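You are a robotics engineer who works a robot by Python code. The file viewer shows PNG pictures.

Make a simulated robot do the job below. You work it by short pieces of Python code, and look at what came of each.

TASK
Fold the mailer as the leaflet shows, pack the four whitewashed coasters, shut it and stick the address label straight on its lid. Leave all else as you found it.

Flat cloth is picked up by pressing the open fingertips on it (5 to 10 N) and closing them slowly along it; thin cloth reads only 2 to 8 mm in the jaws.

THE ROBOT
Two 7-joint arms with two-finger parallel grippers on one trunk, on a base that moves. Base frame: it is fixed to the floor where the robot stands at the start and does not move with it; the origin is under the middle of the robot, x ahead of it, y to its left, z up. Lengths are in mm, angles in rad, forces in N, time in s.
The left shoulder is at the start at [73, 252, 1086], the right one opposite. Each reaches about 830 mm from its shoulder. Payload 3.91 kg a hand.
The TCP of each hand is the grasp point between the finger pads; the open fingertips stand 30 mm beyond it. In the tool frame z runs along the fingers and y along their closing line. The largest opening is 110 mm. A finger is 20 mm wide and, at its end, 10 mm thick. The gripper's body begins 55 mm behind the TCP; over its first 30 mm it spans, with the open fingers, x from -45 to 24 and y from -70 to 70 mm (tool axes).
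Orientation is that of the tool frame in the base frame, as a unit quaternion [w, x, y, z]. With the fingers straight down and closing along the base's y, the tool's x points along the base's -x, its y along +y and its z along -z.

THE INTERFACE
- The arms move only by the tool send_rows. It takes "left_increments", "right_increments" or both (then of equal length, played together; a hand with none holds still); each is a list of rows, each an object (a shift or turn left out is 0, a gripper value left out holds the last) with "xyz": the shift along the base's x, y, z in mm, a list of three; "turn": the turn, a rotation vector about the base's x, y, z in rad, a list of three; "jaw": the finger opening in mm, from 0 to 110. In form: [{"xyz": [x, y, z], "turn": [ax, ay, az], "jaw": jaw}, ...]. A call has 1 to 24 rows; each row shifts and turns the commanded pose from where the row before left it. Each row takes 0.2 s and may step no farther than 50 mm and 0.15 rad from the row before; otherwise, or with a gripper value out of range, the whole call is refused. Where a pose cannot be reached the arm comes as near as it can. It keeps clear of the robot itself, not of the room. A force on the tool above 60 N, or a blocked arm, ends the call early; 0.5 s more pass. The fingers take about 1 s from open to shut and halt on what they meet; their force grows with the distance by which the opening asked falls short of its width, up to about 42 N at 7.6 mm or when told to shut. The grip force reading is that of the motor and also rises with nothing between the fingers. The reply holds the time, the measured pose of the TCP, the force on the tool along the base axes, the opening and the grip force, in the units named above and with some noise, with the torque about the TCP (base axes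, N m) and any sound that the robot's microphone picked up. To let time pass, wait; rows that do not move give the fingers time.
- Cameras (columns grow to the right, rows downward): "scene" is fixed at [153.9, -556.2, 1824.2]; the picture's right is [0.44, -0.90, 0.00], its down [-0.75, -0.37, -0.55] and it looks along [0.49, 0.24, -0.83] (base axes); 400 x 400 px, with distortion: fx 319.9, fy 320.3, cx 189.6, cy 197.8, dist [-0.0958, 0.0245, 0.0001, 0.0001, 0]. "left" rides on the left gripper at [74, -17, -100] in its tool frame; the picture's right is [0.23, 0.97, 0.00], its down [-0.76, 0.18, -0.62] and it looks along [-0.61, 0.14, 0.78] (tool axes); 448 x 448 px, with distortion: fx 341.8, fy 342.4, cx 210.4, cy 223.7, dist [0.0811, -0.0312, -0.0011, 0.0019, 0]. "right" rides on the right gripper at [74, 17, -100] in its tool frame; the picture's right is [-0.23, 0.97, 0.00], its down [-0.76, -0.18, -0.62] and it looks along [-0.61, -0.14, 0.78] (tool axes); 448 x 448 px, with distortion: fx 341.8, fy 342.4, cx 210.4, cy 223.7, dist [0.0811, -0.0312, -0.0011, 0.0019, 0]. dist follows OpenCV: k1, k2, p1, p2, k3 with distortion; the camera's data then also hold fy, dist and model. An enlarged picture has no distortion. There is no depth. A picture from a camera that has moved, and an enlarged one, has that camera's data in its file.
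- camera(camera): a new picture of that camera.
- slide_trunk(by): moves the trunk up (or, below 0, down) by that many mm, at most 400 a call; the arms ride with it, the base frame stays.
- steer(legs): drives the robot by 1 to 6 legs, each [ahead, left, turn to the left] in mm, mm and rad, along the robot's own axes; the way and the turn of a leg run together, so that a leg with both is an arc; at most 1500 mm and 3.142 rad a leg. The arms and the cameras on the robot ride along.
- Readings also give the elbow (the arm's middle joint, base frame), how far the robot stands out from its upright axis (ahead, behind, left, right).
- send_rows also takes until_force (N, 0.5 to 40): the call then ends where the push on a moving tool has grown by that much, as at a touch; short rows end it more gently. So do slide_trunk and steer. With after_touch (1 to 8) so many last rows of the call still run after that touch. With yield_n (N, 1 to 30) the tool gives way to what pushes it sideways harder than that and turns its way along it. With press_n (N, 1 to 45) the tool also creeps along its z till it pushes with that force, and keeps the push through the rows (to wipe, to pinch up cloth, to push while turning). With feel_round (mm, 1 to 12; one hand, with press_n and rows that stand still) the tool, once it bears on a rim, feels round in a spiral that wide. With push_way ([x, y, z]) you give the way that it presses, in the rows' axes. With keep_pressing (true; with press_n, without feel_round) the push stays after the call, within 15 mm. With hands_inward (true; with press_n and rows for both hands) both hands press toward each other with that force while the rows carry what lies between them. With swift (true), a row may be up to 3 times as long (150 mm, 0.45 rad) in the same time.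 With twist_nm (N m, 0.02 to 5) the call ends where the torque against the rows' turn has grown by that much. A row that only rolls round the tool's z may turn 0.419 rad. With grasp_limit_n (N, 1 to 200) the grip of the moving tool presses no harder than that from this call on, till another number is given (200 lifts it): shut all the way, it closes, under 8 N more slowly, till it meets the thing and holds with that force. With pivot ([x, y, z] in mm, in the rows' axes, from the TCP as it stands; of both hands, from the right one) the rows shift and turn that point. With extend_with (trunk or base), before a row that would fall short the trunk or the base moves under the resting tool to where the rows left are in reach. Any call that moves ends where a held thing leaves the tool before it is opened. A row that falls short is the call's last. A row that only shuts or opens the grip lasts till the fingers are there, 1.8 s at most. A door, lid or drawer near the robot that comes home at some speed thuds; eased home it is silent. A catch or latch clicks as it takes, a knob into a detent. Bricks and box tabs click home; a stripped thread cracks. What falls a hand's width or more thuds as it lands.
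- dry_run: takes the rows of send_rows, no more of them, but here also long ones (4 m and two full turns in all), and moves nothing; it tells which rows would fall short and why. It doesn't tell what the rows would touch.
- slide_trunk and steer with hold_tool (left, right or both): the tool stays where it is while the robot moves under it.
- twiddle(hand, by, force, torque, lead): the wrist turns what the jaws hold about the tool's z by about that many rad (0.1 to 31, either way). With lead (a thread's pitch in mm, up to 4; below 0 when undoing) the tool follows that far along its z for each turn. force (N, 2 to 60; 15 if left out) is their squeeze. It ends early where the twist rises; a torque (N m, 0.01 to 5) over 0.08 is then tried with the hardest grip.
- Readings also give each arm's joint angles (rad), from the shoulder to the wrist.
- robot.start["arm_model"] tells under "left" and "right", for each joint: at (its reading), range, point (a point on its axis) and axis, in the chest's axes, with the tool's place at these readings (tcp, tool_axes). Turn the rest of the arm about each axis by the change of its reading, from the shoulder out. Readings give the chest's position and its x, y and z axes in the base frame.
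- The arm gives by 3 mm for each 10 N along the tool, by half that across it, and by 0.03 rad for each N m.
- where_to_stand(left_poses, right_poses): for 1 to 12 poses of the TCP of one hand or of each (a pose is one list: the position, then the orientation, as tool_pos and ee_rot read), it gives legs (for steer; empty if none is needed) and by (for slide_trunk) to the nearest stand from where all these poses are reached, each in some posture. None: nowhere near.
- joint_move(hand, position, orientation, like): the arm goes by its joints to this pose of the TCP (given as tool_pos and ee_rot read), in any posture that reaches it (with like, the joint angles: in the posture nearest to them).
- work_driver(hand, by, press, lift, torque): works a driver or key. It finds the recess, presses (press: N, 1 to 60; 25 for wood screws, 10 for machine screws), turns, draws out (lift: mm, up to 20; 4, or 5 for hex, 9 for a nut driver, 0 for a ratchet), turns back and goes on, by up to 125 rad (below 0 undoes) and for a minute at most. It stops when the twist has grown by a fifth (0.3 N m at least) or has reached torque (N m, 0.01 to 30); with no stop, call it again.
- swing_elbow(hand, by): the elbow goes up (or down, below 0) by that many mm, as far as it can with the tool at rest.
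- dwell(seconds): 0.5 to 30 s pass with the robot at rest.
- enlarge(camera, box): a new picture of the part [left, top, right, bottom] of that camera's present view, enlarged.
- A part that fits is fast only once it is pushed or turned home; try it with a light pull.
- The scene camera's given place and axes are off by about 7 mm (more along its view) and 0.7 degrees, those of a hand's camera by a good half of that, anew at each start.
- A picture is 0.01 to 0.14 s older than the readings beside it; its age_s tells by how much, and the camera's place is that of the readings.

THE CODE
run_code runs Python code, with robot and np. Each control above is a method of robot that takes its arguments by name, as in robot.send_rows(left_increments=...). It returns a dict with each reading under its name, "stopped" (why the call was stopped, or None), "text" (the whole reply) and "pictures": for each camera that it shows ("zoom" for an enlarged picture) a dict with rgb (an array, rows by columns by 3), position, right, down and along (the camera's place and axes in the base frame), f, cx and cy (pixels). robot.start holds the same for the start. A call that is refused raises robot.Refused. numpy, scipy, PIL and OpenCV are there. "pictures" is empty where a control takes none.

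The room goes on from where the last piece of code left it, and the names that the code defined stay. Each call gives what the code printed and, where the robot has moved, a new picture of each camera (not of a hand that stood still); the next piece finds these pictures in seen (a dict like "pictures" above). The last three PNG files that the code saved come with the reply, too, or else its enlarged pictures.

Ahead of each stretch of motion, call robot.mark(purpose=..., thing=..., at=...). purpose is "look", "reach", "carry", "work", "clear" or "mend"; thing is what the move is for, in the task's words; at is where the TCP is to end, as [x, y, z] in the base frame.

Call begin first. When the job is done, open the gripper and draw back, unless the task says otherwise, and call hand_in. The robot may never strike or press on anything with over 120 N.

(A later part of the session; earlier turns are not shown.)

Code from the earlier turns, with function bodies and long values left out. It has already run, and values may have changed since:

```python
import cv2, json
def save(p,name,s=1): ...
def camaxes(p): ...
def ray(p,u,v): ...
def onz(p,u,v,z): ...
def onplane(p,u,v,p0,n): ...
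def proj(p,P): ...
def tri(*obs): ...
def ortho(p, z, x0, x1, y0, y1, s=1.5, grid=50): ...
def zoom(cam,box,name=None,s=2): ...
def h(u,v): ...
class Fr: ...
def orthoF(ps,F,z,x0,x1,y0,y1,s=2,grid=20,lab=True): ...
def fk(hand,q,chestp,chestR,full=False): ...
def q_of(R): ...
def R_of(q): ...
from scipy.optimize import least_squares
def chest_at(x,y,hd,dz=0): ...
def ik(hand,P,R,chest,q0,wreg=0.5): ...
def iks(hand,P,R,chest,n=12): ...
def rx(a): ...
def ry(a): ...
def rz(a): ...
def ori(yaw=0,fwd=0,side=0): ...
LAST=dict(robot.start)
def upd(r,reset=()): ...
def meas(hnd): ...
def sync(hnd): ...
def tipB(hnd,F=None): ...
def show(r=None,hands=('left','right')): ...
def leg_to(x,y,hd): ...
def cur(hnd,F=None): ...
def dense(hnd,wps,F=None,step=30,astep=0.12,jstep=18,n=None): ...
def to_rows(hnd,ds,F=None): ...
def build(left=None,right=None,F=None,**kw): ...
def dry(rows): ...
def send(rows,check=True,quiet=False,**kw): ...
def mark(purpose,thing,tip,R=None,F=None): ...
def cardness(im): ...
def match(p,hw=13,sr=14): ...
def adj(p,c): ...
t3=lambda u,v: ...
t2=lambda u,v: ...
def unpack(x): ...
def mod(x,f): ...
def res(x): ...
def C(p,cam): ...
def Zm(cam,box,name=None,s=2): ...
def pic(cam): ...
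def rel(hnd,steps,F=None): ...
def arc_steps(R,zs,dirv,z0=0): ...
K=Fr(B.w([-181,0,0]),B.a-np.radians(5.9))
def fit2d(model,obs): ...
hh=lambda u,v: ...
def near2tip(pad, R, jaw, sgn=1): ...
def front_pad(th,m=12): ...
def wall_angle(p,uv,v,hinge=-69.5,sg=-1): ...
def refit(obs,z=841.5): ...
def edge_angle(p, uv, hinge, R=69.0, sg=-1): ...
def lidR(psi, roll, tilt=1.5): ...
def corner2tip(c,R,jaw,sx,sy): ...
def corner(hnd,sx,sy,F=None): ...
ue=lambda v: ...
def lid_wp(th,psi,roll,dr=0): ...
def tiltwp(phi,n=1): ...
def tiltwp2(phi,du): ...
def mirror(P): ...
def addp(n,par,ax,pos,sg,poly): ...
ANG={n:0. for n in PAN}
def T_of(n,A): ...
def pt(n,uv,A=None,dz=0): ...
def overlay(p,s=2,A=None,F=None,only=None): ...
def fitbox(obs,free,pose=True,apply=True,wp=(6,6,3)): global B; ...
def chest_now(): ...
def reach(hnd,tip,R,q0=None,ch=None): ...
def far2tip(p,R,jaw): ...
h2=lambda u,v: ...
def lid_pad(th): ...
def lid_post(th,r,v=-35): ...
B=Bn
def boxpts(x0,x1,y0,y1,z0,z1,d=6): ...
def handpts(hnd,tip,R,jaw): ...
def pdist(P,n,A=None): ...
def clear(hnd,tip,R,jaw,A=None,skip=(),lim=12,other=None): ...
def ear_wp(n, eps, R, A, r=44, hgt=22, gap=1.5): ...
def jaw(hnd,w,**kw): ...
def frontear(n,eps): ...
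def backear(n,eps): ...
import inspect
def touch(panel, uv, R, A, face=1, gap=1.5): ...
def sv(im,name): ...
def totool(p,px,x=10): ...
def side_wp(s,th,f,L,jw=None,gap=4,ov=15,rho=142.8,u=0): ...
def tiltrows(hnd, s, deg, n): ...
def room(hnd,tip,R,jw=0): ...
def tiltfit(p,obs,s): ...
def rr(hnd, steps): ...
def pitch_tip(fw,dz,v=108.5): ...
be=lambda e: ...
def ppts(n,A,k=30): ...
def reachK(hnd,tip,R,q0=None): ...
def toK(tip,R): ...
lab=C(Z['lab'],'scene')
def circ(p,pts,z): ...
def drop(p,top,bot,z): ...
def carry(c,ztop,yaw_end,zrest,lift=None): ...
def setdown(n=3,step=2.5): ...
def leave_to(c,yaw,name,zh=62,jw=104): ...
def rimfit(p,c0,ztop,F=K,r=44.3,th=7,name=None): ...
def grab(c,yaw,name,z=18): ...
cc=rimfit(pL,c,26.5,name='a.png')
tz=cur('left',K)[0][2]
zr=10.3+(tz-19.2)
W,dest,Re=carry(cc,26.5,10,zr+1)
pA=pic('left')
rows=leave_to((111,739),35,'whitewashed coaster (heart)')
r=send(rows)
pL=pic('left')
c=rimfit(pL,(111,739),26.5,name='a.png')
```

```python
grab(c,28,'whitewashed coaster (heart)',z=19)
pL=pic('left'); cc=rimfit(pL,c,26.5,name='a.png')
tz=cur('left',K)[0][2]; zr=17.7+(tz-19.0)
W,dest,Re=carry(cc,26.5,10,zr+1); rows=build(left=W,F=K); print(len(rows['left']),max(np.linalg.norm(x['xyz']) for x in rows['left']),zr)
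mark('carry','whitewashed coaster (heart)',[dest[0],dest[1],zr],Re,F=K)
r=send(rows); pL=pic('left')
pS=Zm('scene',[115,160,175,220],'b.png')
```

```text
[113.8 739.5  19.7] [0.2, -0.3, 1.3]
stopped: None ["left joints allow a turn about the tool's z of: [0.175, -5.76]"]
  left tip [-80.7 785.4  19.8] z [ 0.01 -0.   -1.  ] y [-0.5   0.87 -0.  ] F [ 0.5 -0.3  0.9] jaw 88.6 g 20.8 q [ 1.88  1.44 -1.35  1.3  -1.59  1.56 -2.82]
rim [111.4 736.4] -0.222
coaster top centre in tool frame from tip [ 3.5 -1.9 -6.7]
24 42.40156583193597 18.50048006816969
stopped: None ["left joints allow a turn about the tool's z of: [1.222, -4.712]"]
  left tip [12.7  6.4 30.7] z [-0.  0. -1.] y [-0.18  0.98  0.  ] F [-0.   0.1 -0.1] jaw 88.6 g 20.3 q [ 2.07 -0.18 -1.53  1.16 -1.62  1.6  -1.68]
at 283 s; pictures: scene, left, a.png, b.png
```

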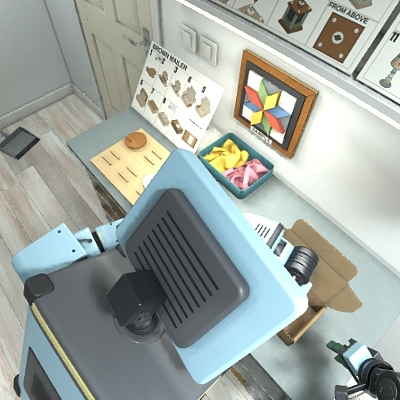

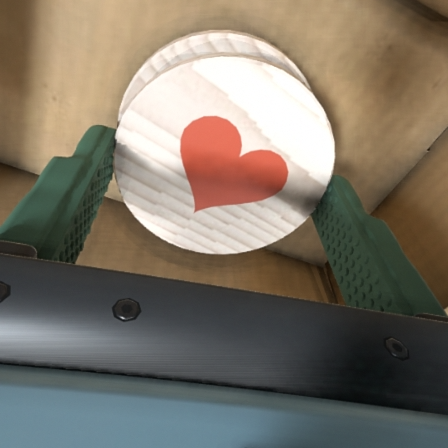

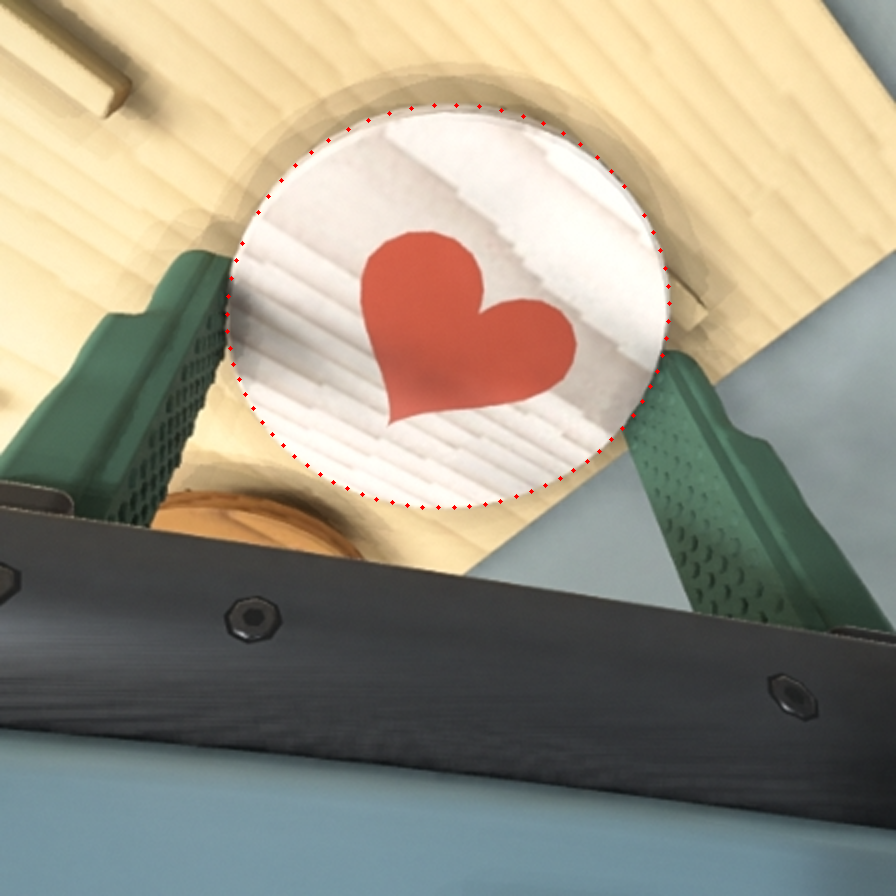

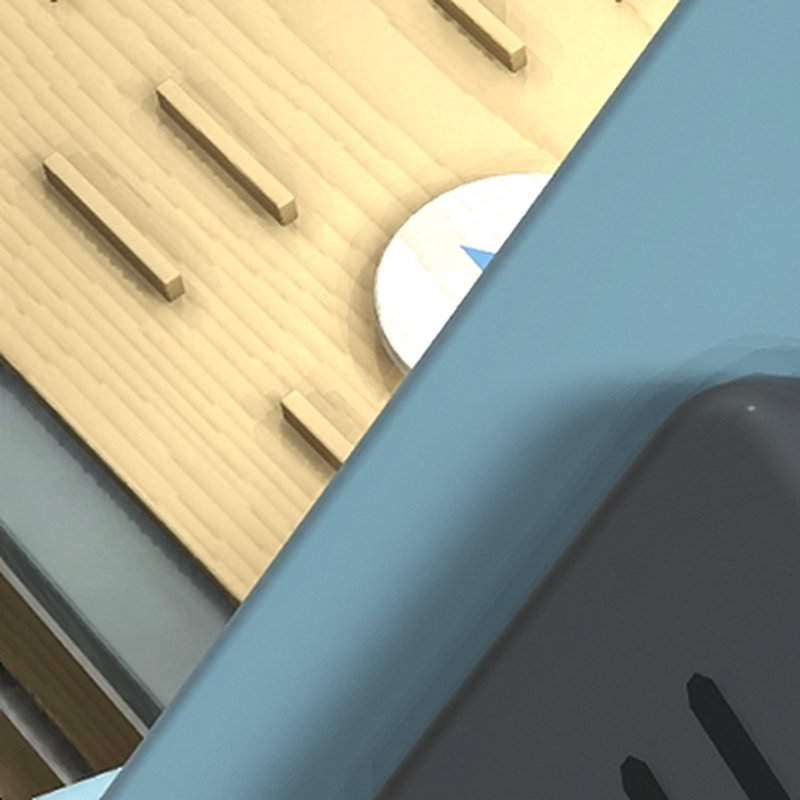

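```python
r=send(rel('left',[[-2,-2,-4],[-0.5,-0.5,-3],[0,0,-2.5],[0,0,-2.5],[0,0,-2.5],[0,0,-2]]),until_force=2,quiet=True); print(r['stopped'],cur('left')[0].round(1),LAST['left_contact_force'])
mark('clear','whitewashed coaster (heart)',cur('left')[0]+[0,0,70])
r=jaw('left',100); show(r,('left',))
pA=pic('left'); cs=rimfit(pA,(9,2),25,F=B,name='b.png')
rows=leave_to((149,528),130,'whitewashed coaster (star)',zh=88); print(dry(rows),max(np.linalg.norm(x['xyz']) for x in rows['left']),max(np.linalg.norm(x['turn']) for x in rows['left']))
r=send(rows); pL=pic('left'); print(cur('left',K)[0].round(1)); save(pL,'a.png',2) if len(inspect.signature(save).parameters)>2 else None
```

```text
stopped in row 6 (left hand): the force on the tool changed by as much as was asked; the commanded pose now lies on the row's line, as far along as the tool got [11.   2.6 19. ] [-0.1, 0.7, 0.3]
stopped: None ["left joints allow a turn about the tool's z of: [1.222, -4.712]"]
  left tip [11.   2.5 19. ] z [-0.  0. -1.] y [-0.18  0.98  0.  ] F [-1.3  0.   0.7] jaw 99.3 g 0.1 q [ 2.05 -0.2  -1.54  1.15 -1.63  1.59 -1.67]
rim [8.4 1.2] -0.235
(20, 'every row is in reach') 42.15473004302127 0.13666
stopped: None ["left joints allow a turn about the tool's z of: [2.618, -3.316]"]
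  left tip [-37.  570.6  87.6] z [ 0. -0. -1.] y [-0.75 -0.67 -0.  ] F [-0.6 -0.7 -0.3] jaw 103.4 g 0.0 q [ 2.09  1.27 -1.38  1.8  -1.54  1.74 -0.38]
[149.7 523.5  87.6]
at 290 s; pictures: scene, left, b.png, a.png
```

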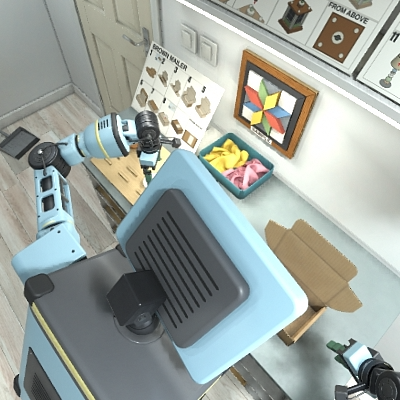

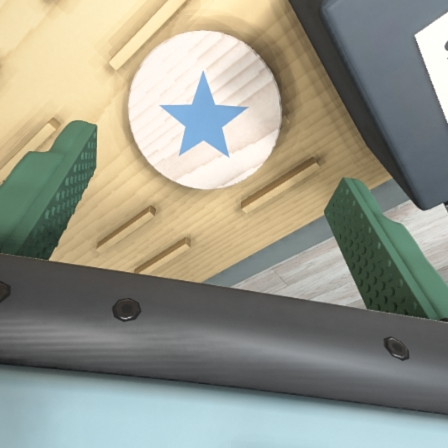

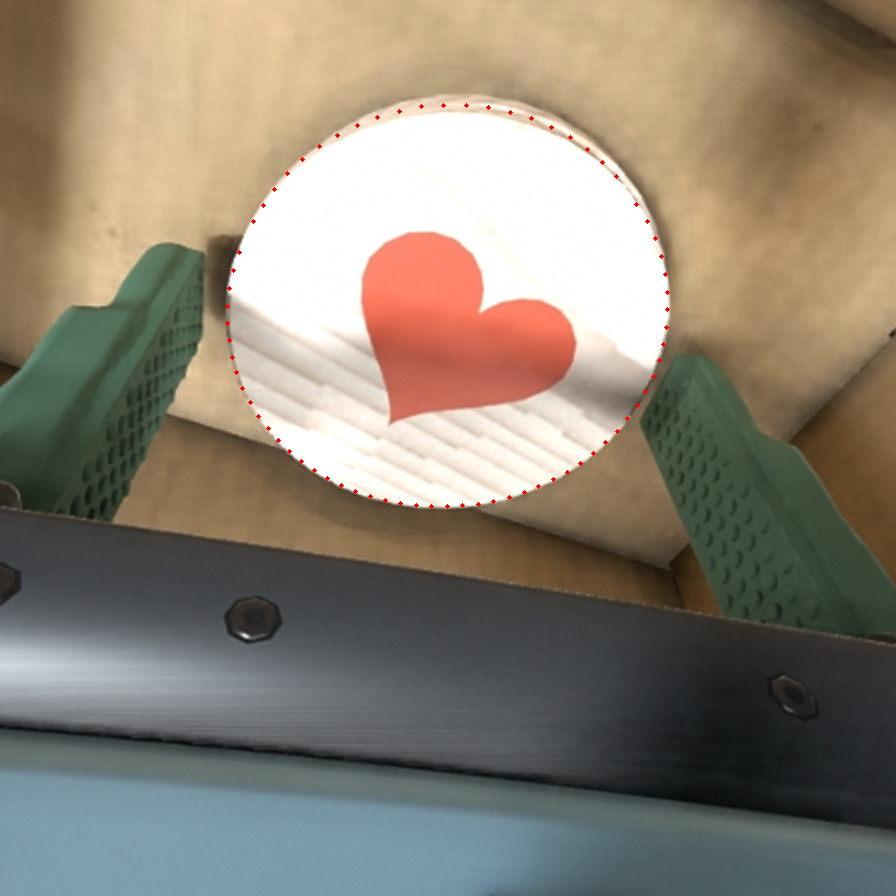

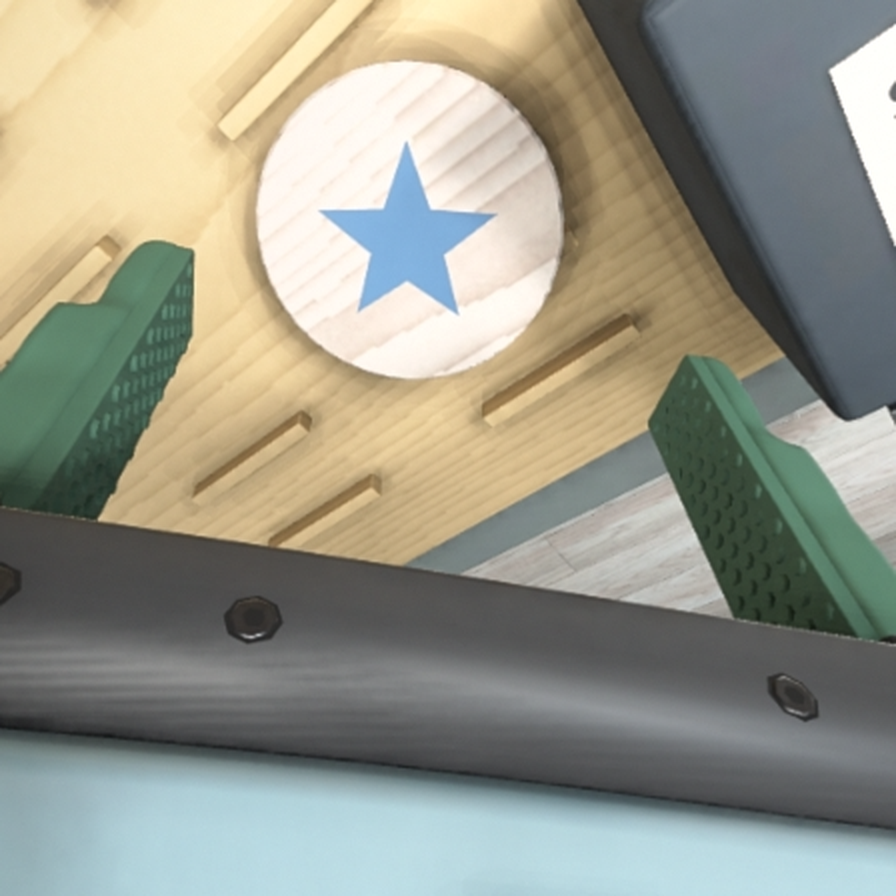

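```python
zs=Zm('left',[100,10,320,230],'a.png')
sv(cv2.resize(lab['rgb'][0:130,40:200],None,fx=5,fy=5,interpolation=cv2.INTER_CUBIC),'b.png')
```

```text
at 290 s; pictures: a.png, b.png
```

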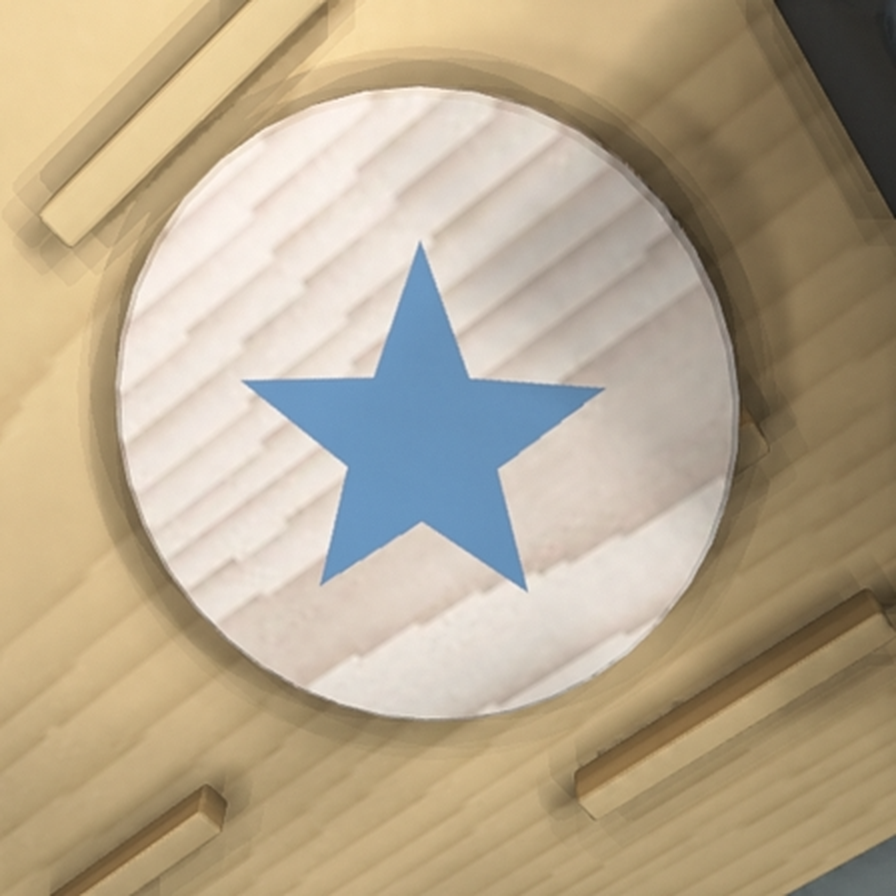

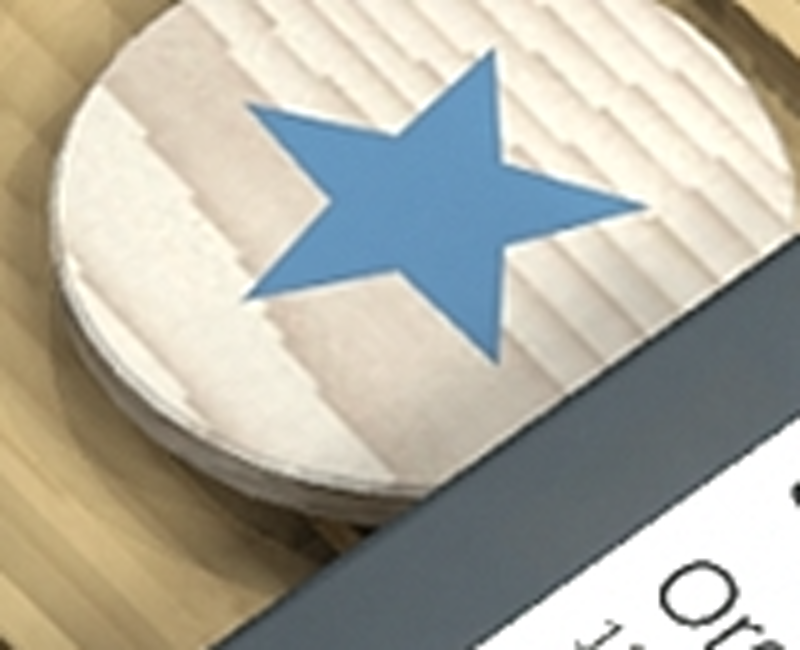

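```python
l5=lambda x,y:((x+.5)/5-.5+40,(y+.5)/5-.5)
pairs=[((528,593),(242,301)),((320,586),(244,101)),((241,381),(495,46)),((420,239),(654,206)),((606,388),(498,367))]
S=[]
for a,b in pairs:
    X,e=tri((zs,*hh(*a)),(lab,*l5(*b))); S.append(K.l(X)); print(K.l(X).round(1),e)
S=np.array(S); cS=S.mean(0); nS=np.linalg.svd(S-cS)[2][2]; nS*=np.sign(nS[2]); print(cS.round(1),nS.round(3),np.degrees(np.arccos(nS[2])))
rim=[K.l(onplane(zs,*hh(*q),K.w(cS),K.d(nS))) for q in [(117,400),(420,87),(738,400),(440,718),(200,185),(650,180),(220,630),(660,625)]]
print(np.array([np.linalg.norm(x-cS) for x in rim]).round(1))
for nm,q,z_ in (('back rail end',(40,213),18),('back rail end',(73,247),18),('under rail end',(768,452),18),('under rail end',(745,408),18),('front rail',(578,797),18),('front rail',(890,622),18)):
    print(nm,K.l(onz(zs,*hh(*q),840+z_)).round(1))
for q,z_ in (((578,0),9),((735,290),9),((645,15),72),((842,418),72),((830,70),73)):
    print('printer',K.l(onz(pL,*hh(*q),840+z_)).round(1))
X,e=tri((pL,*hh(830,70)),(lab,211,75)); print('label corner',K.l(X).round(1),e)
```

```text
[127.1 533.8  24.6] [0.3, 0.3]
[146.3 559.4  21.8] [0.4, 0.4]
[176.3 548.9  17.5] [0.4, 0.4]
[175.9 516.7  18. ] [0.4, 0.4]
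[145.3 507.4  22.3] [0.4, 0.4]
[154.2 533.2  20.8] [0.14 0.01 0.99] 8.054396288827643
[44.7 45.8 45.3 43.7 45.  46.5 43.8 45. ]
back rail end [209.3 554.4  18. ]
back rail end [203.7 554.1  18. ]
under rail end [121.6 493.8  18. ]
under rail end [129.4 493.2  18. ]
front rail [ 86.6 551.2  18. ]
front rail [ 84.8 492.2  18. ]
printer [173.2 464.    9. ]
printer [ 72.9 461.7   9. ]
printer [176.7 461.4  72. ]
printer [ 64.8 460.4  72. ]
printer [148.1 438.9  73. ]
label corner [152.4 442.3  83.1] [0.5, 0.5]
at 290 s; pictures: none, as the robot has not moved
```

```python
Rg=ori(137,-8,-0.6); print(Rg[:,2].round(3))
tg=cS-nS*7.3
mark('reach','whitewashed coaster (star)',tg,Rg,F=K)
r=send(build(left=[(tg+nS*45,ori(134,-5,-0.4),None,1),(tg+nS*22,Rg,None,1),(tg+nS*14,Rg,None,1)],F=K),quiet=True)
pL=pic('left'); t_,R_,_=cur('left',K); print((R_.T@(tg-t_)).round(1))
a=np.linspace(0,2*np.pi,60); e1=np.cross([0,1,0],nS); e1/=np.linalg.norm(e1); e2=np.cross(nS,e1)
o=cv2.resize(pL['rgb'],None,fx=2,fy=2,interpolation=cv2.INTER_CUBIC)
for q in proj(pL,K.w(np.vstack([cS+44.3*(np.outer(np.cos(a),e1)+np.outer(np.sin(a),e2)),S]))): cv2.circle(o,tuple(int(x) for x in (q+.5)*2-.5),2,(255,0,0),-1)
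sv(o,'a.png')
```

```text
[-0.14 -0.01 -0.99]
[ 0.4  1.9 14.7]
at 291 s; pictures: scene, left, a.png
```

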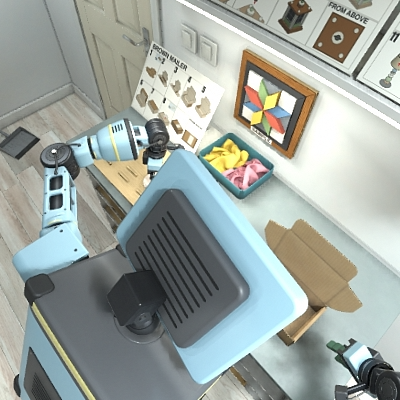

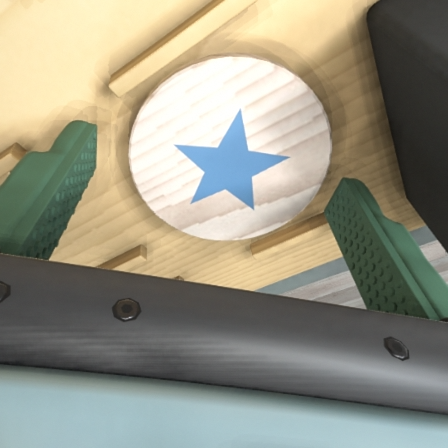

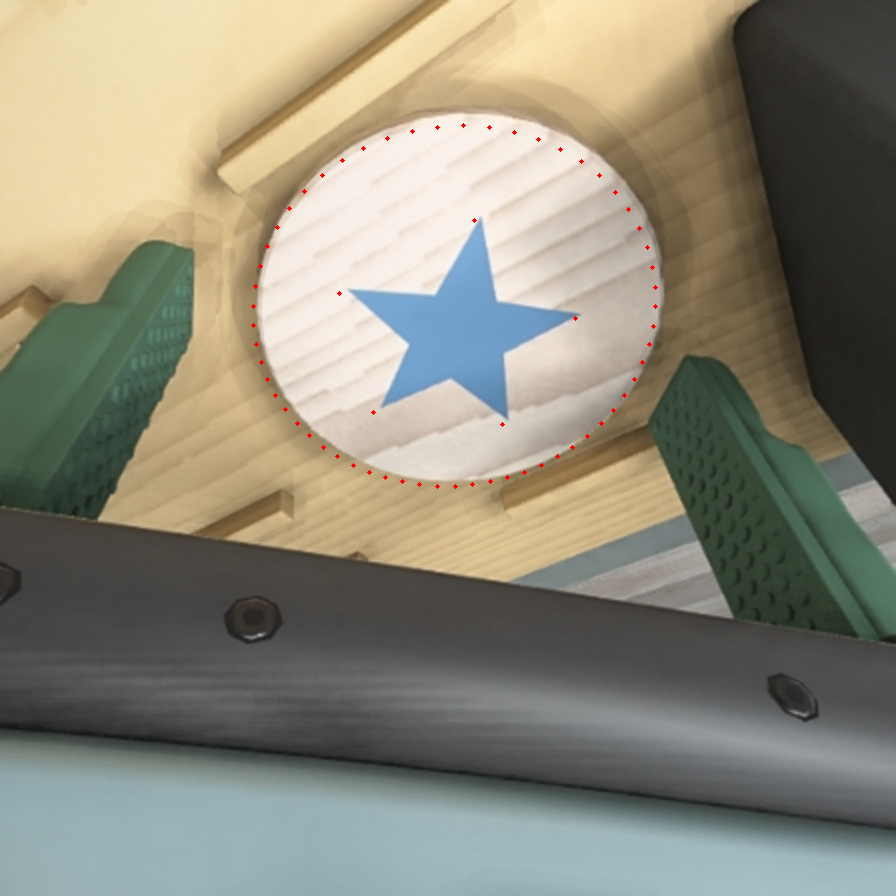

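```python
steps=[R_@np.array(s_) for s_ in ([1.2,3,4.5],[0,0,4],[0,0,3],[0,0,2.5],[0,0,2.5],[0,0,-1.3])]
r=send(rel('left',steps,F=K),until_force=2.5,after_touch=1,quiet=True); t_,R_,_=cur('left',K); print(r['stopped'],(R_.T@(tg-t_)).round(1),LAST['left_contact_force'])
r=jaw('left',80); show(r,('left',))
pL=pic('left'); save(pL,'a.png',2)
```

```text
None [ 0.9 -0.7  4.6] [-0.3, -0.2, 0.2]
stopped: None ["left joints allow a turn about the tool's z of: [2.618, -3.316]"]
  left tip [-34.3 580.6  18.5] z [-0.14 -0.01 -0.99] y [-0.65 -0.75  0.1 ] F [-0.4 -0.2 -0.7] jaw 88.1 g 20.4 q [ 2.01  1.2  -1.48  1.65 -1.54  1.7  -0.32]
at 294 s; pictures: scene, left, a.png
```

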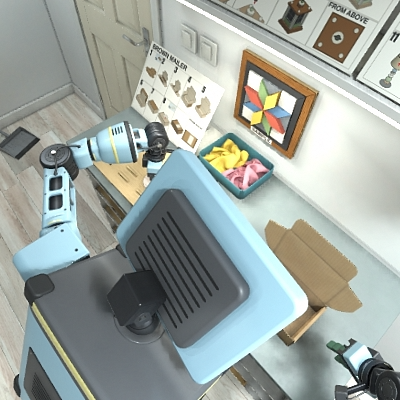

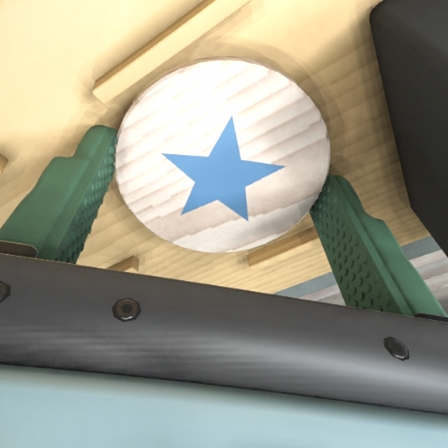

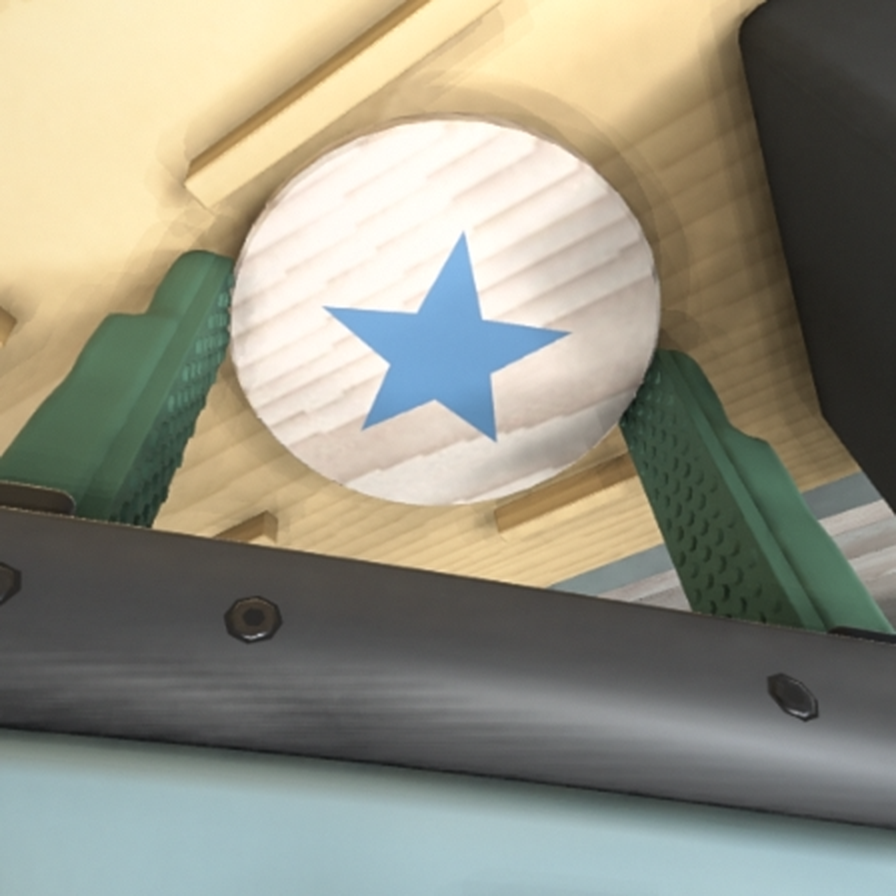

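```python
p_,R_=meas('left')
def toolfit(p,pts,pose,r=44.3):
    p_,R_=pose; rays=[ray(p,*hh(*q)) for q in pts]; rays=[(R_.T@(o-p_),R_.T@d) for o,d in rays]
    def f(x): 
        P=np.array([o+d*(x[2]-o[2])/d[2] for o,d in rays]); return np.hypot(*(P[:,:2]-x[:2]).T)-r
    s=least_squares(f,[0,0,22]); return s.x.round(1),np.abs(s.fun).max().round(2)
print(toolfit(pL,[(231,320),(445,119),(660,300),(440,505),(300,172),(590,170),(295,460),(590,450)],(p_,R_)))
# star tips: scale compared with the triangulated star
tips=[(496,442),(362,430),(323,307),(464,231),(572,332)]
rays=[ray(pL,*hh(*q)) for q in tips]; rays=[(R_.T@(o-p_),R_.T@d) for o,d in rays]
print(np.linalg.norm(S-cS,axis=1).mean())
for z_ in (22,24,26,28):
    P=np.array([o+d*(z_-o[2])/d[2] for o,d in rays]); print(z_,np.linalg.norm(P-P.mean(0),axis=1).mean().round(2),P.mean(0).round(1))
```

```text
(array([ 2.1, -1.4, 26.2]), np.float64(0.75))
27.350643812806503
22 25.88 [ 3.9 -1.7 22. ]
24 26.3 [ 2.7 -1.4 24. ]
26 26.73 [ 1.6 -1.  26. ]
28 27.16 [ 0.4 -0.6 28. ]
at 294 s; pictures: none, as the robot has not moved
```

```python
mark('mend','whitewashed coaster (star)',tg,Rg,F=K)
r=jaw('left',96)
t_,R_,_=cur('left',K)
steps=[R_@np.array(s_) for s_ in ([0,0,3],[0,0,2.5],[0,0,2],[0,0,-0.6])]
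r=send(rel('left',steps,F=K),until_force=3,after_touch=1,quiet=True); t_,R_,_=cur('left',K); print(r['stopped'],(R_.T@(tg-t_)).round(1),LAST['left_contact_force'])
r=jaw('left',80); show(r,('left',))
pL=pic('left'); save(pL,'a.png',2)
```

```text
None [ 1.9 -0.3  2.3] [-1.0, 0.2, 0.5]
stopped: None ["left joints allow a turn about the tool's z of: [2.618, -3.316]"]
  left tip [-35.3 581.4  16. ] z [-0.14 -0.01 -0.99] y [-0.65 -0.75  0.1 ] F [-0.7 -0.1 -0.7] jaw 88.0 g 18.9 q [ 2.    1.21 -1.48  1.66 -1.54  1.69 -0.32]
at 297 s; pictures: scene, a.png
```

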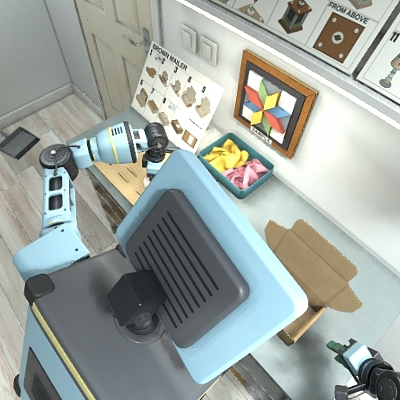

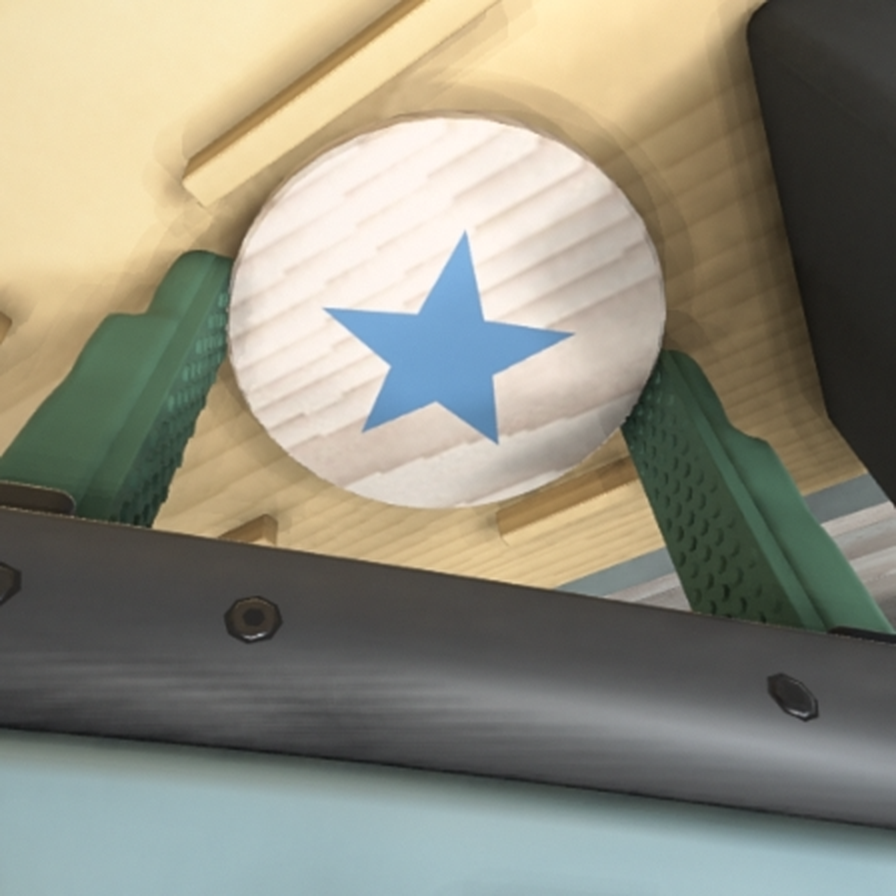

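```python
p_,R_=meas('left'); x,e=toolfit(pL,[(228,320),(447,117),(666,305),(440,508),(298,172),(595,170),(293,462),(592,453)],(p_,R_)); print(x,e)
tip,R,_=cur('left',K); off=np.array([x[0],0,0])
Re=K.R.T@B.R@ori(12,0,0); dest=K.l(B.w([8.5,1,0]))-Re@off
zr=25.3-(7.3-(30-x[2])); print('zr',zr)
a=tip[:2]; b=dest[:2]; L=np.linalg.norm(b-a); P=lambda s,z:[*(a+(b-a)*s/L),z]
W=[(tip+nS*12,Rg,None,1),(P(0,58),ori(135,-4,0),None,1),(P(4,92),ori(130,-1,0),None,1),(P(30,112),ori(122,0,0),None,1),(P(L-40,112),ori(17,0,0),None,13),(P(L-10,100),Re,None,1),(P(L,74),Re,None,1),(P(L,46),Re,None,1),(P(L,zr+8),Re,None,1)]
rows=build(left=W,F=K); print(len(rows['left']),max(np.linalg.norm(x_['xyz']) for x_ in rows['left']),max(np.linalg.norm(x_['turn']) for x_ in rows['left']))
mark('carry','whitewashed coaster (star)',[dest[0],dest[1],zr],Re,F=K)
r=send(rows); pL=pic('left')
```

```text
[ 4.1 -1.9 23.4] 0.74
zr 24.6
21 39.34648030002175 0.14097
stopped: None ["left joints allow a turn about the tool's z of: [1.222, -4.712]"]
  left tip [11.2 -0.8 34.3] z [-0. -0. -1.] y [-0.21  0.98 -0.  ] F [-0.6 -0.2 -0.8] jaw 88.0 g 18.9 q [ 2.06 -0.21 -1.51  1.14 -1.63  1.62 -1.65]
at 301 s; pictures: scene, left
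```

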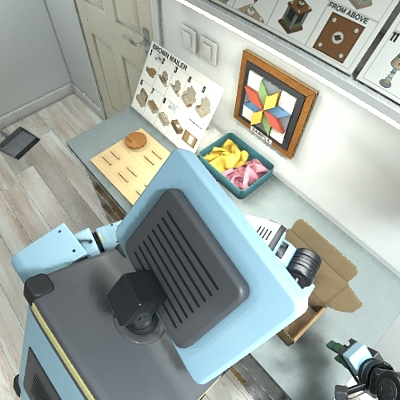

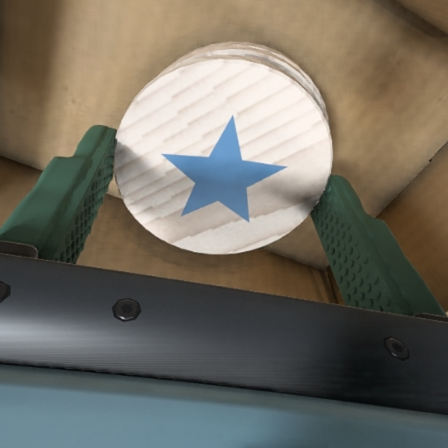

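```python
r=send(rel('left',[[0.5,2,-4],[0,0.5,-3],[0,0,-2.5],[0,0,-2.5],[0,0,-2.5]]),until_force=2,quiet=True); print(r['stopped'],cur('left')[0].round(1),LAST['left_contact_force'])
assert cur('left')[0][2]<28.5
mark('clear','whitewashed coaster (star)',cur('left')[0]+[0,0,70])
r=jaw('left',100); show(r,('left',))
pA=pic('left'); cs=rimfit(pA,(9,2),33,F=B,name='b.png')
pS=Zm('scene',[260,210,380,360]); sv(overlay(pS),'c.png')
```

```text
stopped in row 4 (left hand): the force on the tool changed by as much as was asked; the commanded pose now lies on the row's line, as far along as the tool got [11.1  3.9 27.4] [1.0, 1.0, -0.3]
stopped: None ["left joints allow a turn about the tool's z of: [1.222, -4.712]"]
  left tip [11.6  4.2 27.3] z [-0.  0. -1.] y [-0.21  0.98  0.  ] F [-0.4 -0.4 -0.5] jaw 100.0 g 0.1 q [ 2.06 -0.2  -1.52  1.15 -1.64  1.61 -1.65]
rim [11.6  2. ] -0.189
at 303 s; pictures: scene, left, b.png, c.png
```

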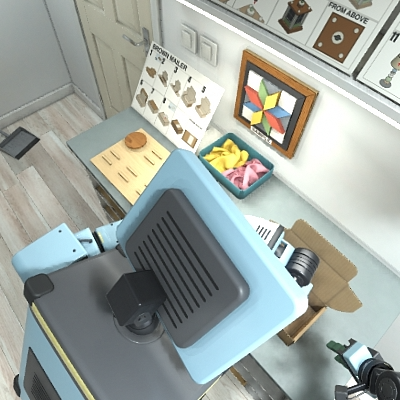

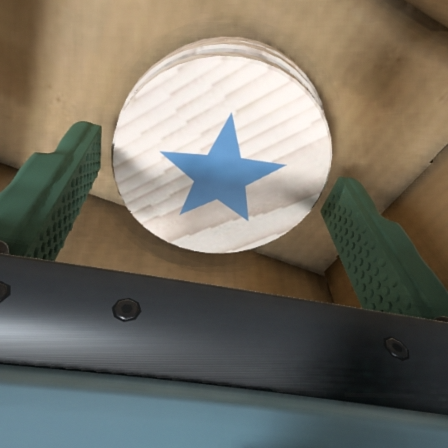

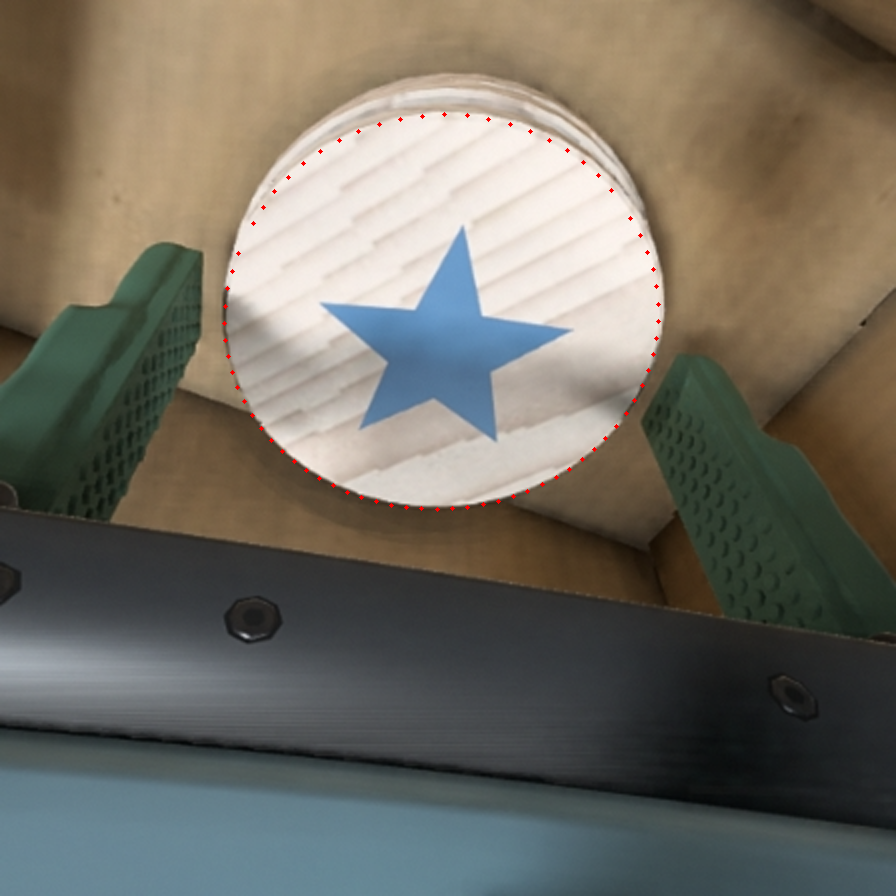

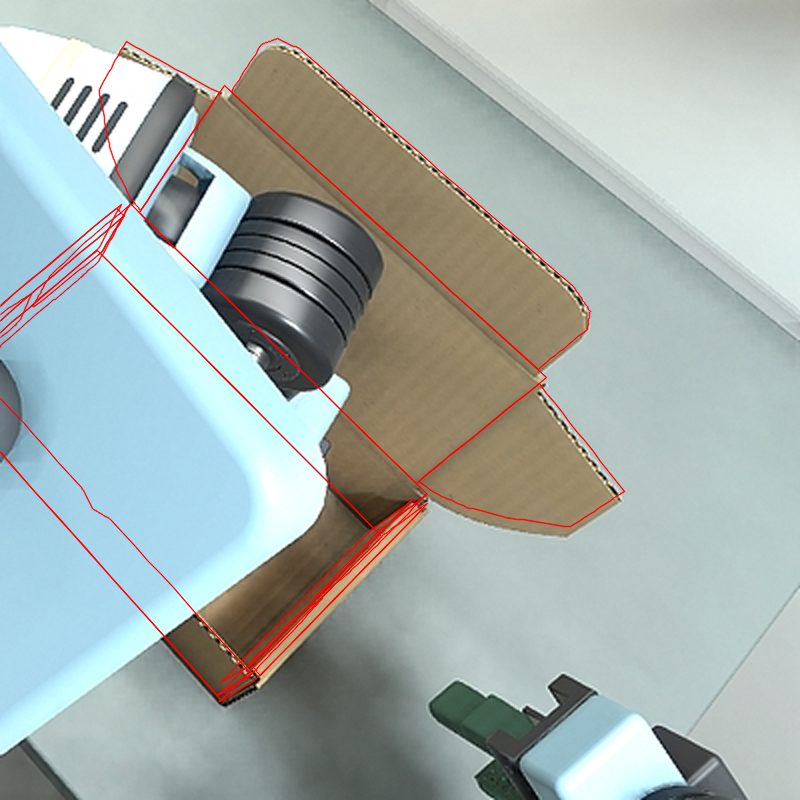

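```python
def flap_pose(s,A,gam=18,sd=(96,33),flip=False):
    S='dustL' if s>0 else 'dustR'; Rp,_=T_of(S,A)
    es=Rp[:,0]; ed=Rp[:,1]*s; g=np.radians(gam)
    tip=pt(S,(138+sd[0],s*(103+sd[1])),A)
    z=-(es*np.cos(g)+ed*np.sin(g)); x=ed*np.cos(g)-es*np.sin(g)
    if flip: x=-x
    return tip,np.c_[x,np.cross(z,x),z]
def states():
    return [dict(ANG,dustL=d,dustR=d,lid=l,back=b) for d,l,b in ((0,-5,85),(50,-5,85),(100,-5,85),(100,25,88),(100,56,90))]
def chest_up(dz):
    p,R=chest_now(); return p+[0,0,dz],R
for dz in (0,80,150):
  for hnd,s,flip in (('right',-1,False),('left',1,False),('left',1,True),('right',-1,True)):
    q=np.array(LAST[hnd+'_joint angles']); out=[]
    for A in states():
        t,R=flap_pose(s,A,flip=flip); q,e,m=reach(hnd,t,R,q,chest_up(dz)); out.append((float(e),float(m)))
    print(dz,hnd,flip,out,q)
```

```text
0 right False [(0.0, 0.26), (0.0, 0.37), (0.0, 0.3), (0.0, 0.06), (56.5, 0.0)] [ 0.3  -0.23 -0.25  2.51 -0.59 -0.95  0.28]
0 left False [(115.1, 0.0), (0.0, 0.29), (0.0, 0.39), (0.0, 0.44), (0.0, 0.15)] [ 2.49 -0.21 -2.1   2.18 -2.44  1.86 -0.49]
0 left True [(0.0, 0.42), (0.0, 0.51), (0.0, 0.4), (0.0, 0.43), (0.0, 0.07)] [ 2.39 -0.15 -2.05  2.18 -2.52  1.94  2.55]
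0 right True [(0.0, 0.28), (9.2, 0.0), (158.6, 0.0), (189.5, 0.0), (56.6, 0.0)] [ 1.79  0.81 -1.86  2.51  2.86  1.96  1.9 ]
80 right False [(0.0, 0.38), (0.0, 0.49), (0.0, 0.41), (0.0, 0.04), (12.0, 0.0)] [ 0.31  0.51 -0.49  2.51 -0.65 -1.14  1.04]
80 left False [(113.5, 0.0), (0.0, 0.32), (0.0, 0.43), (0.0, 0.47), (0.0, 0.1)] [ 2.27 -0.26 -2.26  2.07 -2.61  1.91 -0.46]
80 left True [(0.0, 0.52), (0.0, 0.61), (0.0, 0.43), (0.0, 0.45), (0.0, 0.04)] [ 2.16 -0.18 -2.19  2.07 -2.73  1.97  2.56]
80 right True [(0.0, 0.4), (8.0, 0.0), (156.8, 0.0), (116.2, 0.0), (12.1, 0.0)] [ 1.21  0.97 -1.5   2.51  2.56  1.65  1.73]
150 right False [(0.0, 0.48), (0.0, 0.6), (0.0, 0.49), (0.0, 0.09), (0.0, 0.14)] [ 0.54  0.83 -0.92  2.37 -0.77 -1.29  1.55]
150 left False [(109.0, 0.0), (0.0, 0.32), (0.0, 0.43), (0.0, 0.44), (0.0, 0.09)] [ 2.05 -0.26 -2.36  1.92 -2.78  1.92 -0.48]
150 left True [(0.0, 0.57), (0.0, 0.64), (0.0, 0.43), (0.0, 0.46), (0.0, 0.0)] [ 1.99 -0.2  -2.31  1.92 -2.86  1.94  2.58]
150 right True [(0.0, 0.49), (11.4, 0.0), (150.5, 0.0), (91.9, 0.0), (0.0, 0.14)] [ 1.04  0.96 -1.48  2.37  2.44  1.53  1.82]
at 303 s; pictures: none, as the robot has not moved
```

```python
pR=pic('right')
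obs=[('dustR',(245.5,-162.5),pS,hh(622,499)),('dustR',(197.5,-162.5),pS,hh(570,536)),('lid',(273.4,-103),pS,hh(543,385)),('lid',(273.4,103),pS,hh(223,93)),('back',(138,-110.5),pS,hh(427,498)),('front',(-138.8,-110.5),pS,hh(254,682)),('dustL',(245.5,162.5),pS,hh(124,47)),('outR',(-70.8,-113.6),pS,hh(224,705)),
 ('floor',(68,105.8),pA,hh(648,549)),('floor',(68,105.8),pR,hh(862,76)),('outR',(70.8,-113.6),pR,hh(479,300))]
fitbox(obs,['lid','dustR','dustL','front'],apply=True)
sv(overlay(pR),'b.png'); sv(overlay(pS),'c.png')
for du in (60,80,100):
  for hnd,s,flip in (('right',-1,False),('left',1,True)):
    q=np.array(LAST[hnd+'_joint angles']); out=[]
    for A,k in zip(states(),(0,0,0,.5,1)):
        t,R=flap_pose(s,A,gam=15,flip=flip); q,e,m=reach(hnd,t+[du*k,0,0],R,q); out.append((float(e),float(m)))
    print(du,hnd,flip,out,q)
for A in states():
    tl,Rl=flap_pose(1,A,gam=15,flip=True); tr,Rr=flap_pose(-1,A,gam=15)
    print(tl.round(),clear('left',tl,Rl,3,A,other=('right',tr,Rr,3)),tr.round(),clear('right',tr,Rr,3,A))
```

```text
shift [-0.9 -1.6  0.4] {'lid': np.float64(-3.8), 'dustR': np.float64(-1.2), 'dustL': np.float64(-1.4), 'front': np.float64(88.4)} res [[-0.7, 0.3], [-0.9, -1.5], [0.7, -1.2], [-2.1, -0.8], [1.1, -1.3], [-1.0, -1.0], [-0.4, -0.6], [-0.8, 0.2], [-0.9, 0.5], [-7.9, -2.5], [-2.3, -0.9]]
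60 right False [(0.0, 0.24), (0.0, 0.33), (0.0, 0.29), (0.0, 0.19), (12.1, 0.0)] [ 0.73  0.44 -0.4   2.51 -0.23 -1.49  0.79]
60 left True [(0.0, 0.39), (0.0, 0.47), (0.0, 0.38), (0.0, 0.47), (0.0, 0.24)] [ 2.34 -0.04 -2.01  2.04 -2.6   1.77  2.36]
80 right False [(0.0, 0.24), (0.0, 0.33), (0.0, 0.29), (0.0, 0.23), (0.0, 0.02)] [ 1.16  0.9  -0.89  2.49 -0.07 -1.55  1.36]
80 left True [(0.0, 0.39), (0.0, 0.47), (0.0, 0.38), (0.0, 0.48), (0.0, 0.23)] [ 2.32 -0.01 -2.    1.99 -2.63  1.72  2.31]
100 right False [(0.0, 0.24), (0.0, 0.33), (0.0, 0.29), (0.0, 0.26), (0.0, 0.09)] [ 1.19  0.88 -0.89  2.43 -0.05 -1.51  1.35]
100 left True [(0.0, 0.39), (0.0, 0.47), (0.0, 0.38), (0.0, 0.49), (0.0, 0.2)] [ 2.3   0.01 -2.    1.93 -2.66  1.67  2.26]
[ 92. 136. 164.] ['fing-dustL:1'] [  92. -136.  164.] ['fing-dustR:1']
[ 67. 124. 169.] ['fing-dustL:1'] [  67. -124.  169.] ['fing-dustR:1']
[ 60.  97. 170.] ['fing-dustL:1'] [ 60. -97. 170.] ['fing-dustR:1', 'body-tuck:6']
[  4.  97. 146.] ['fing-dustL:1'] [  4. -97. 146.] ['fing-dustR:1', 'body-tuck:6']
[-28.  97.  97.] ['fing-dustL:1'] [-28. -97.  97.] ['fing-dustR:1', 'body-tuck:6']
at 303 s; pictures: b.png, c.png
```

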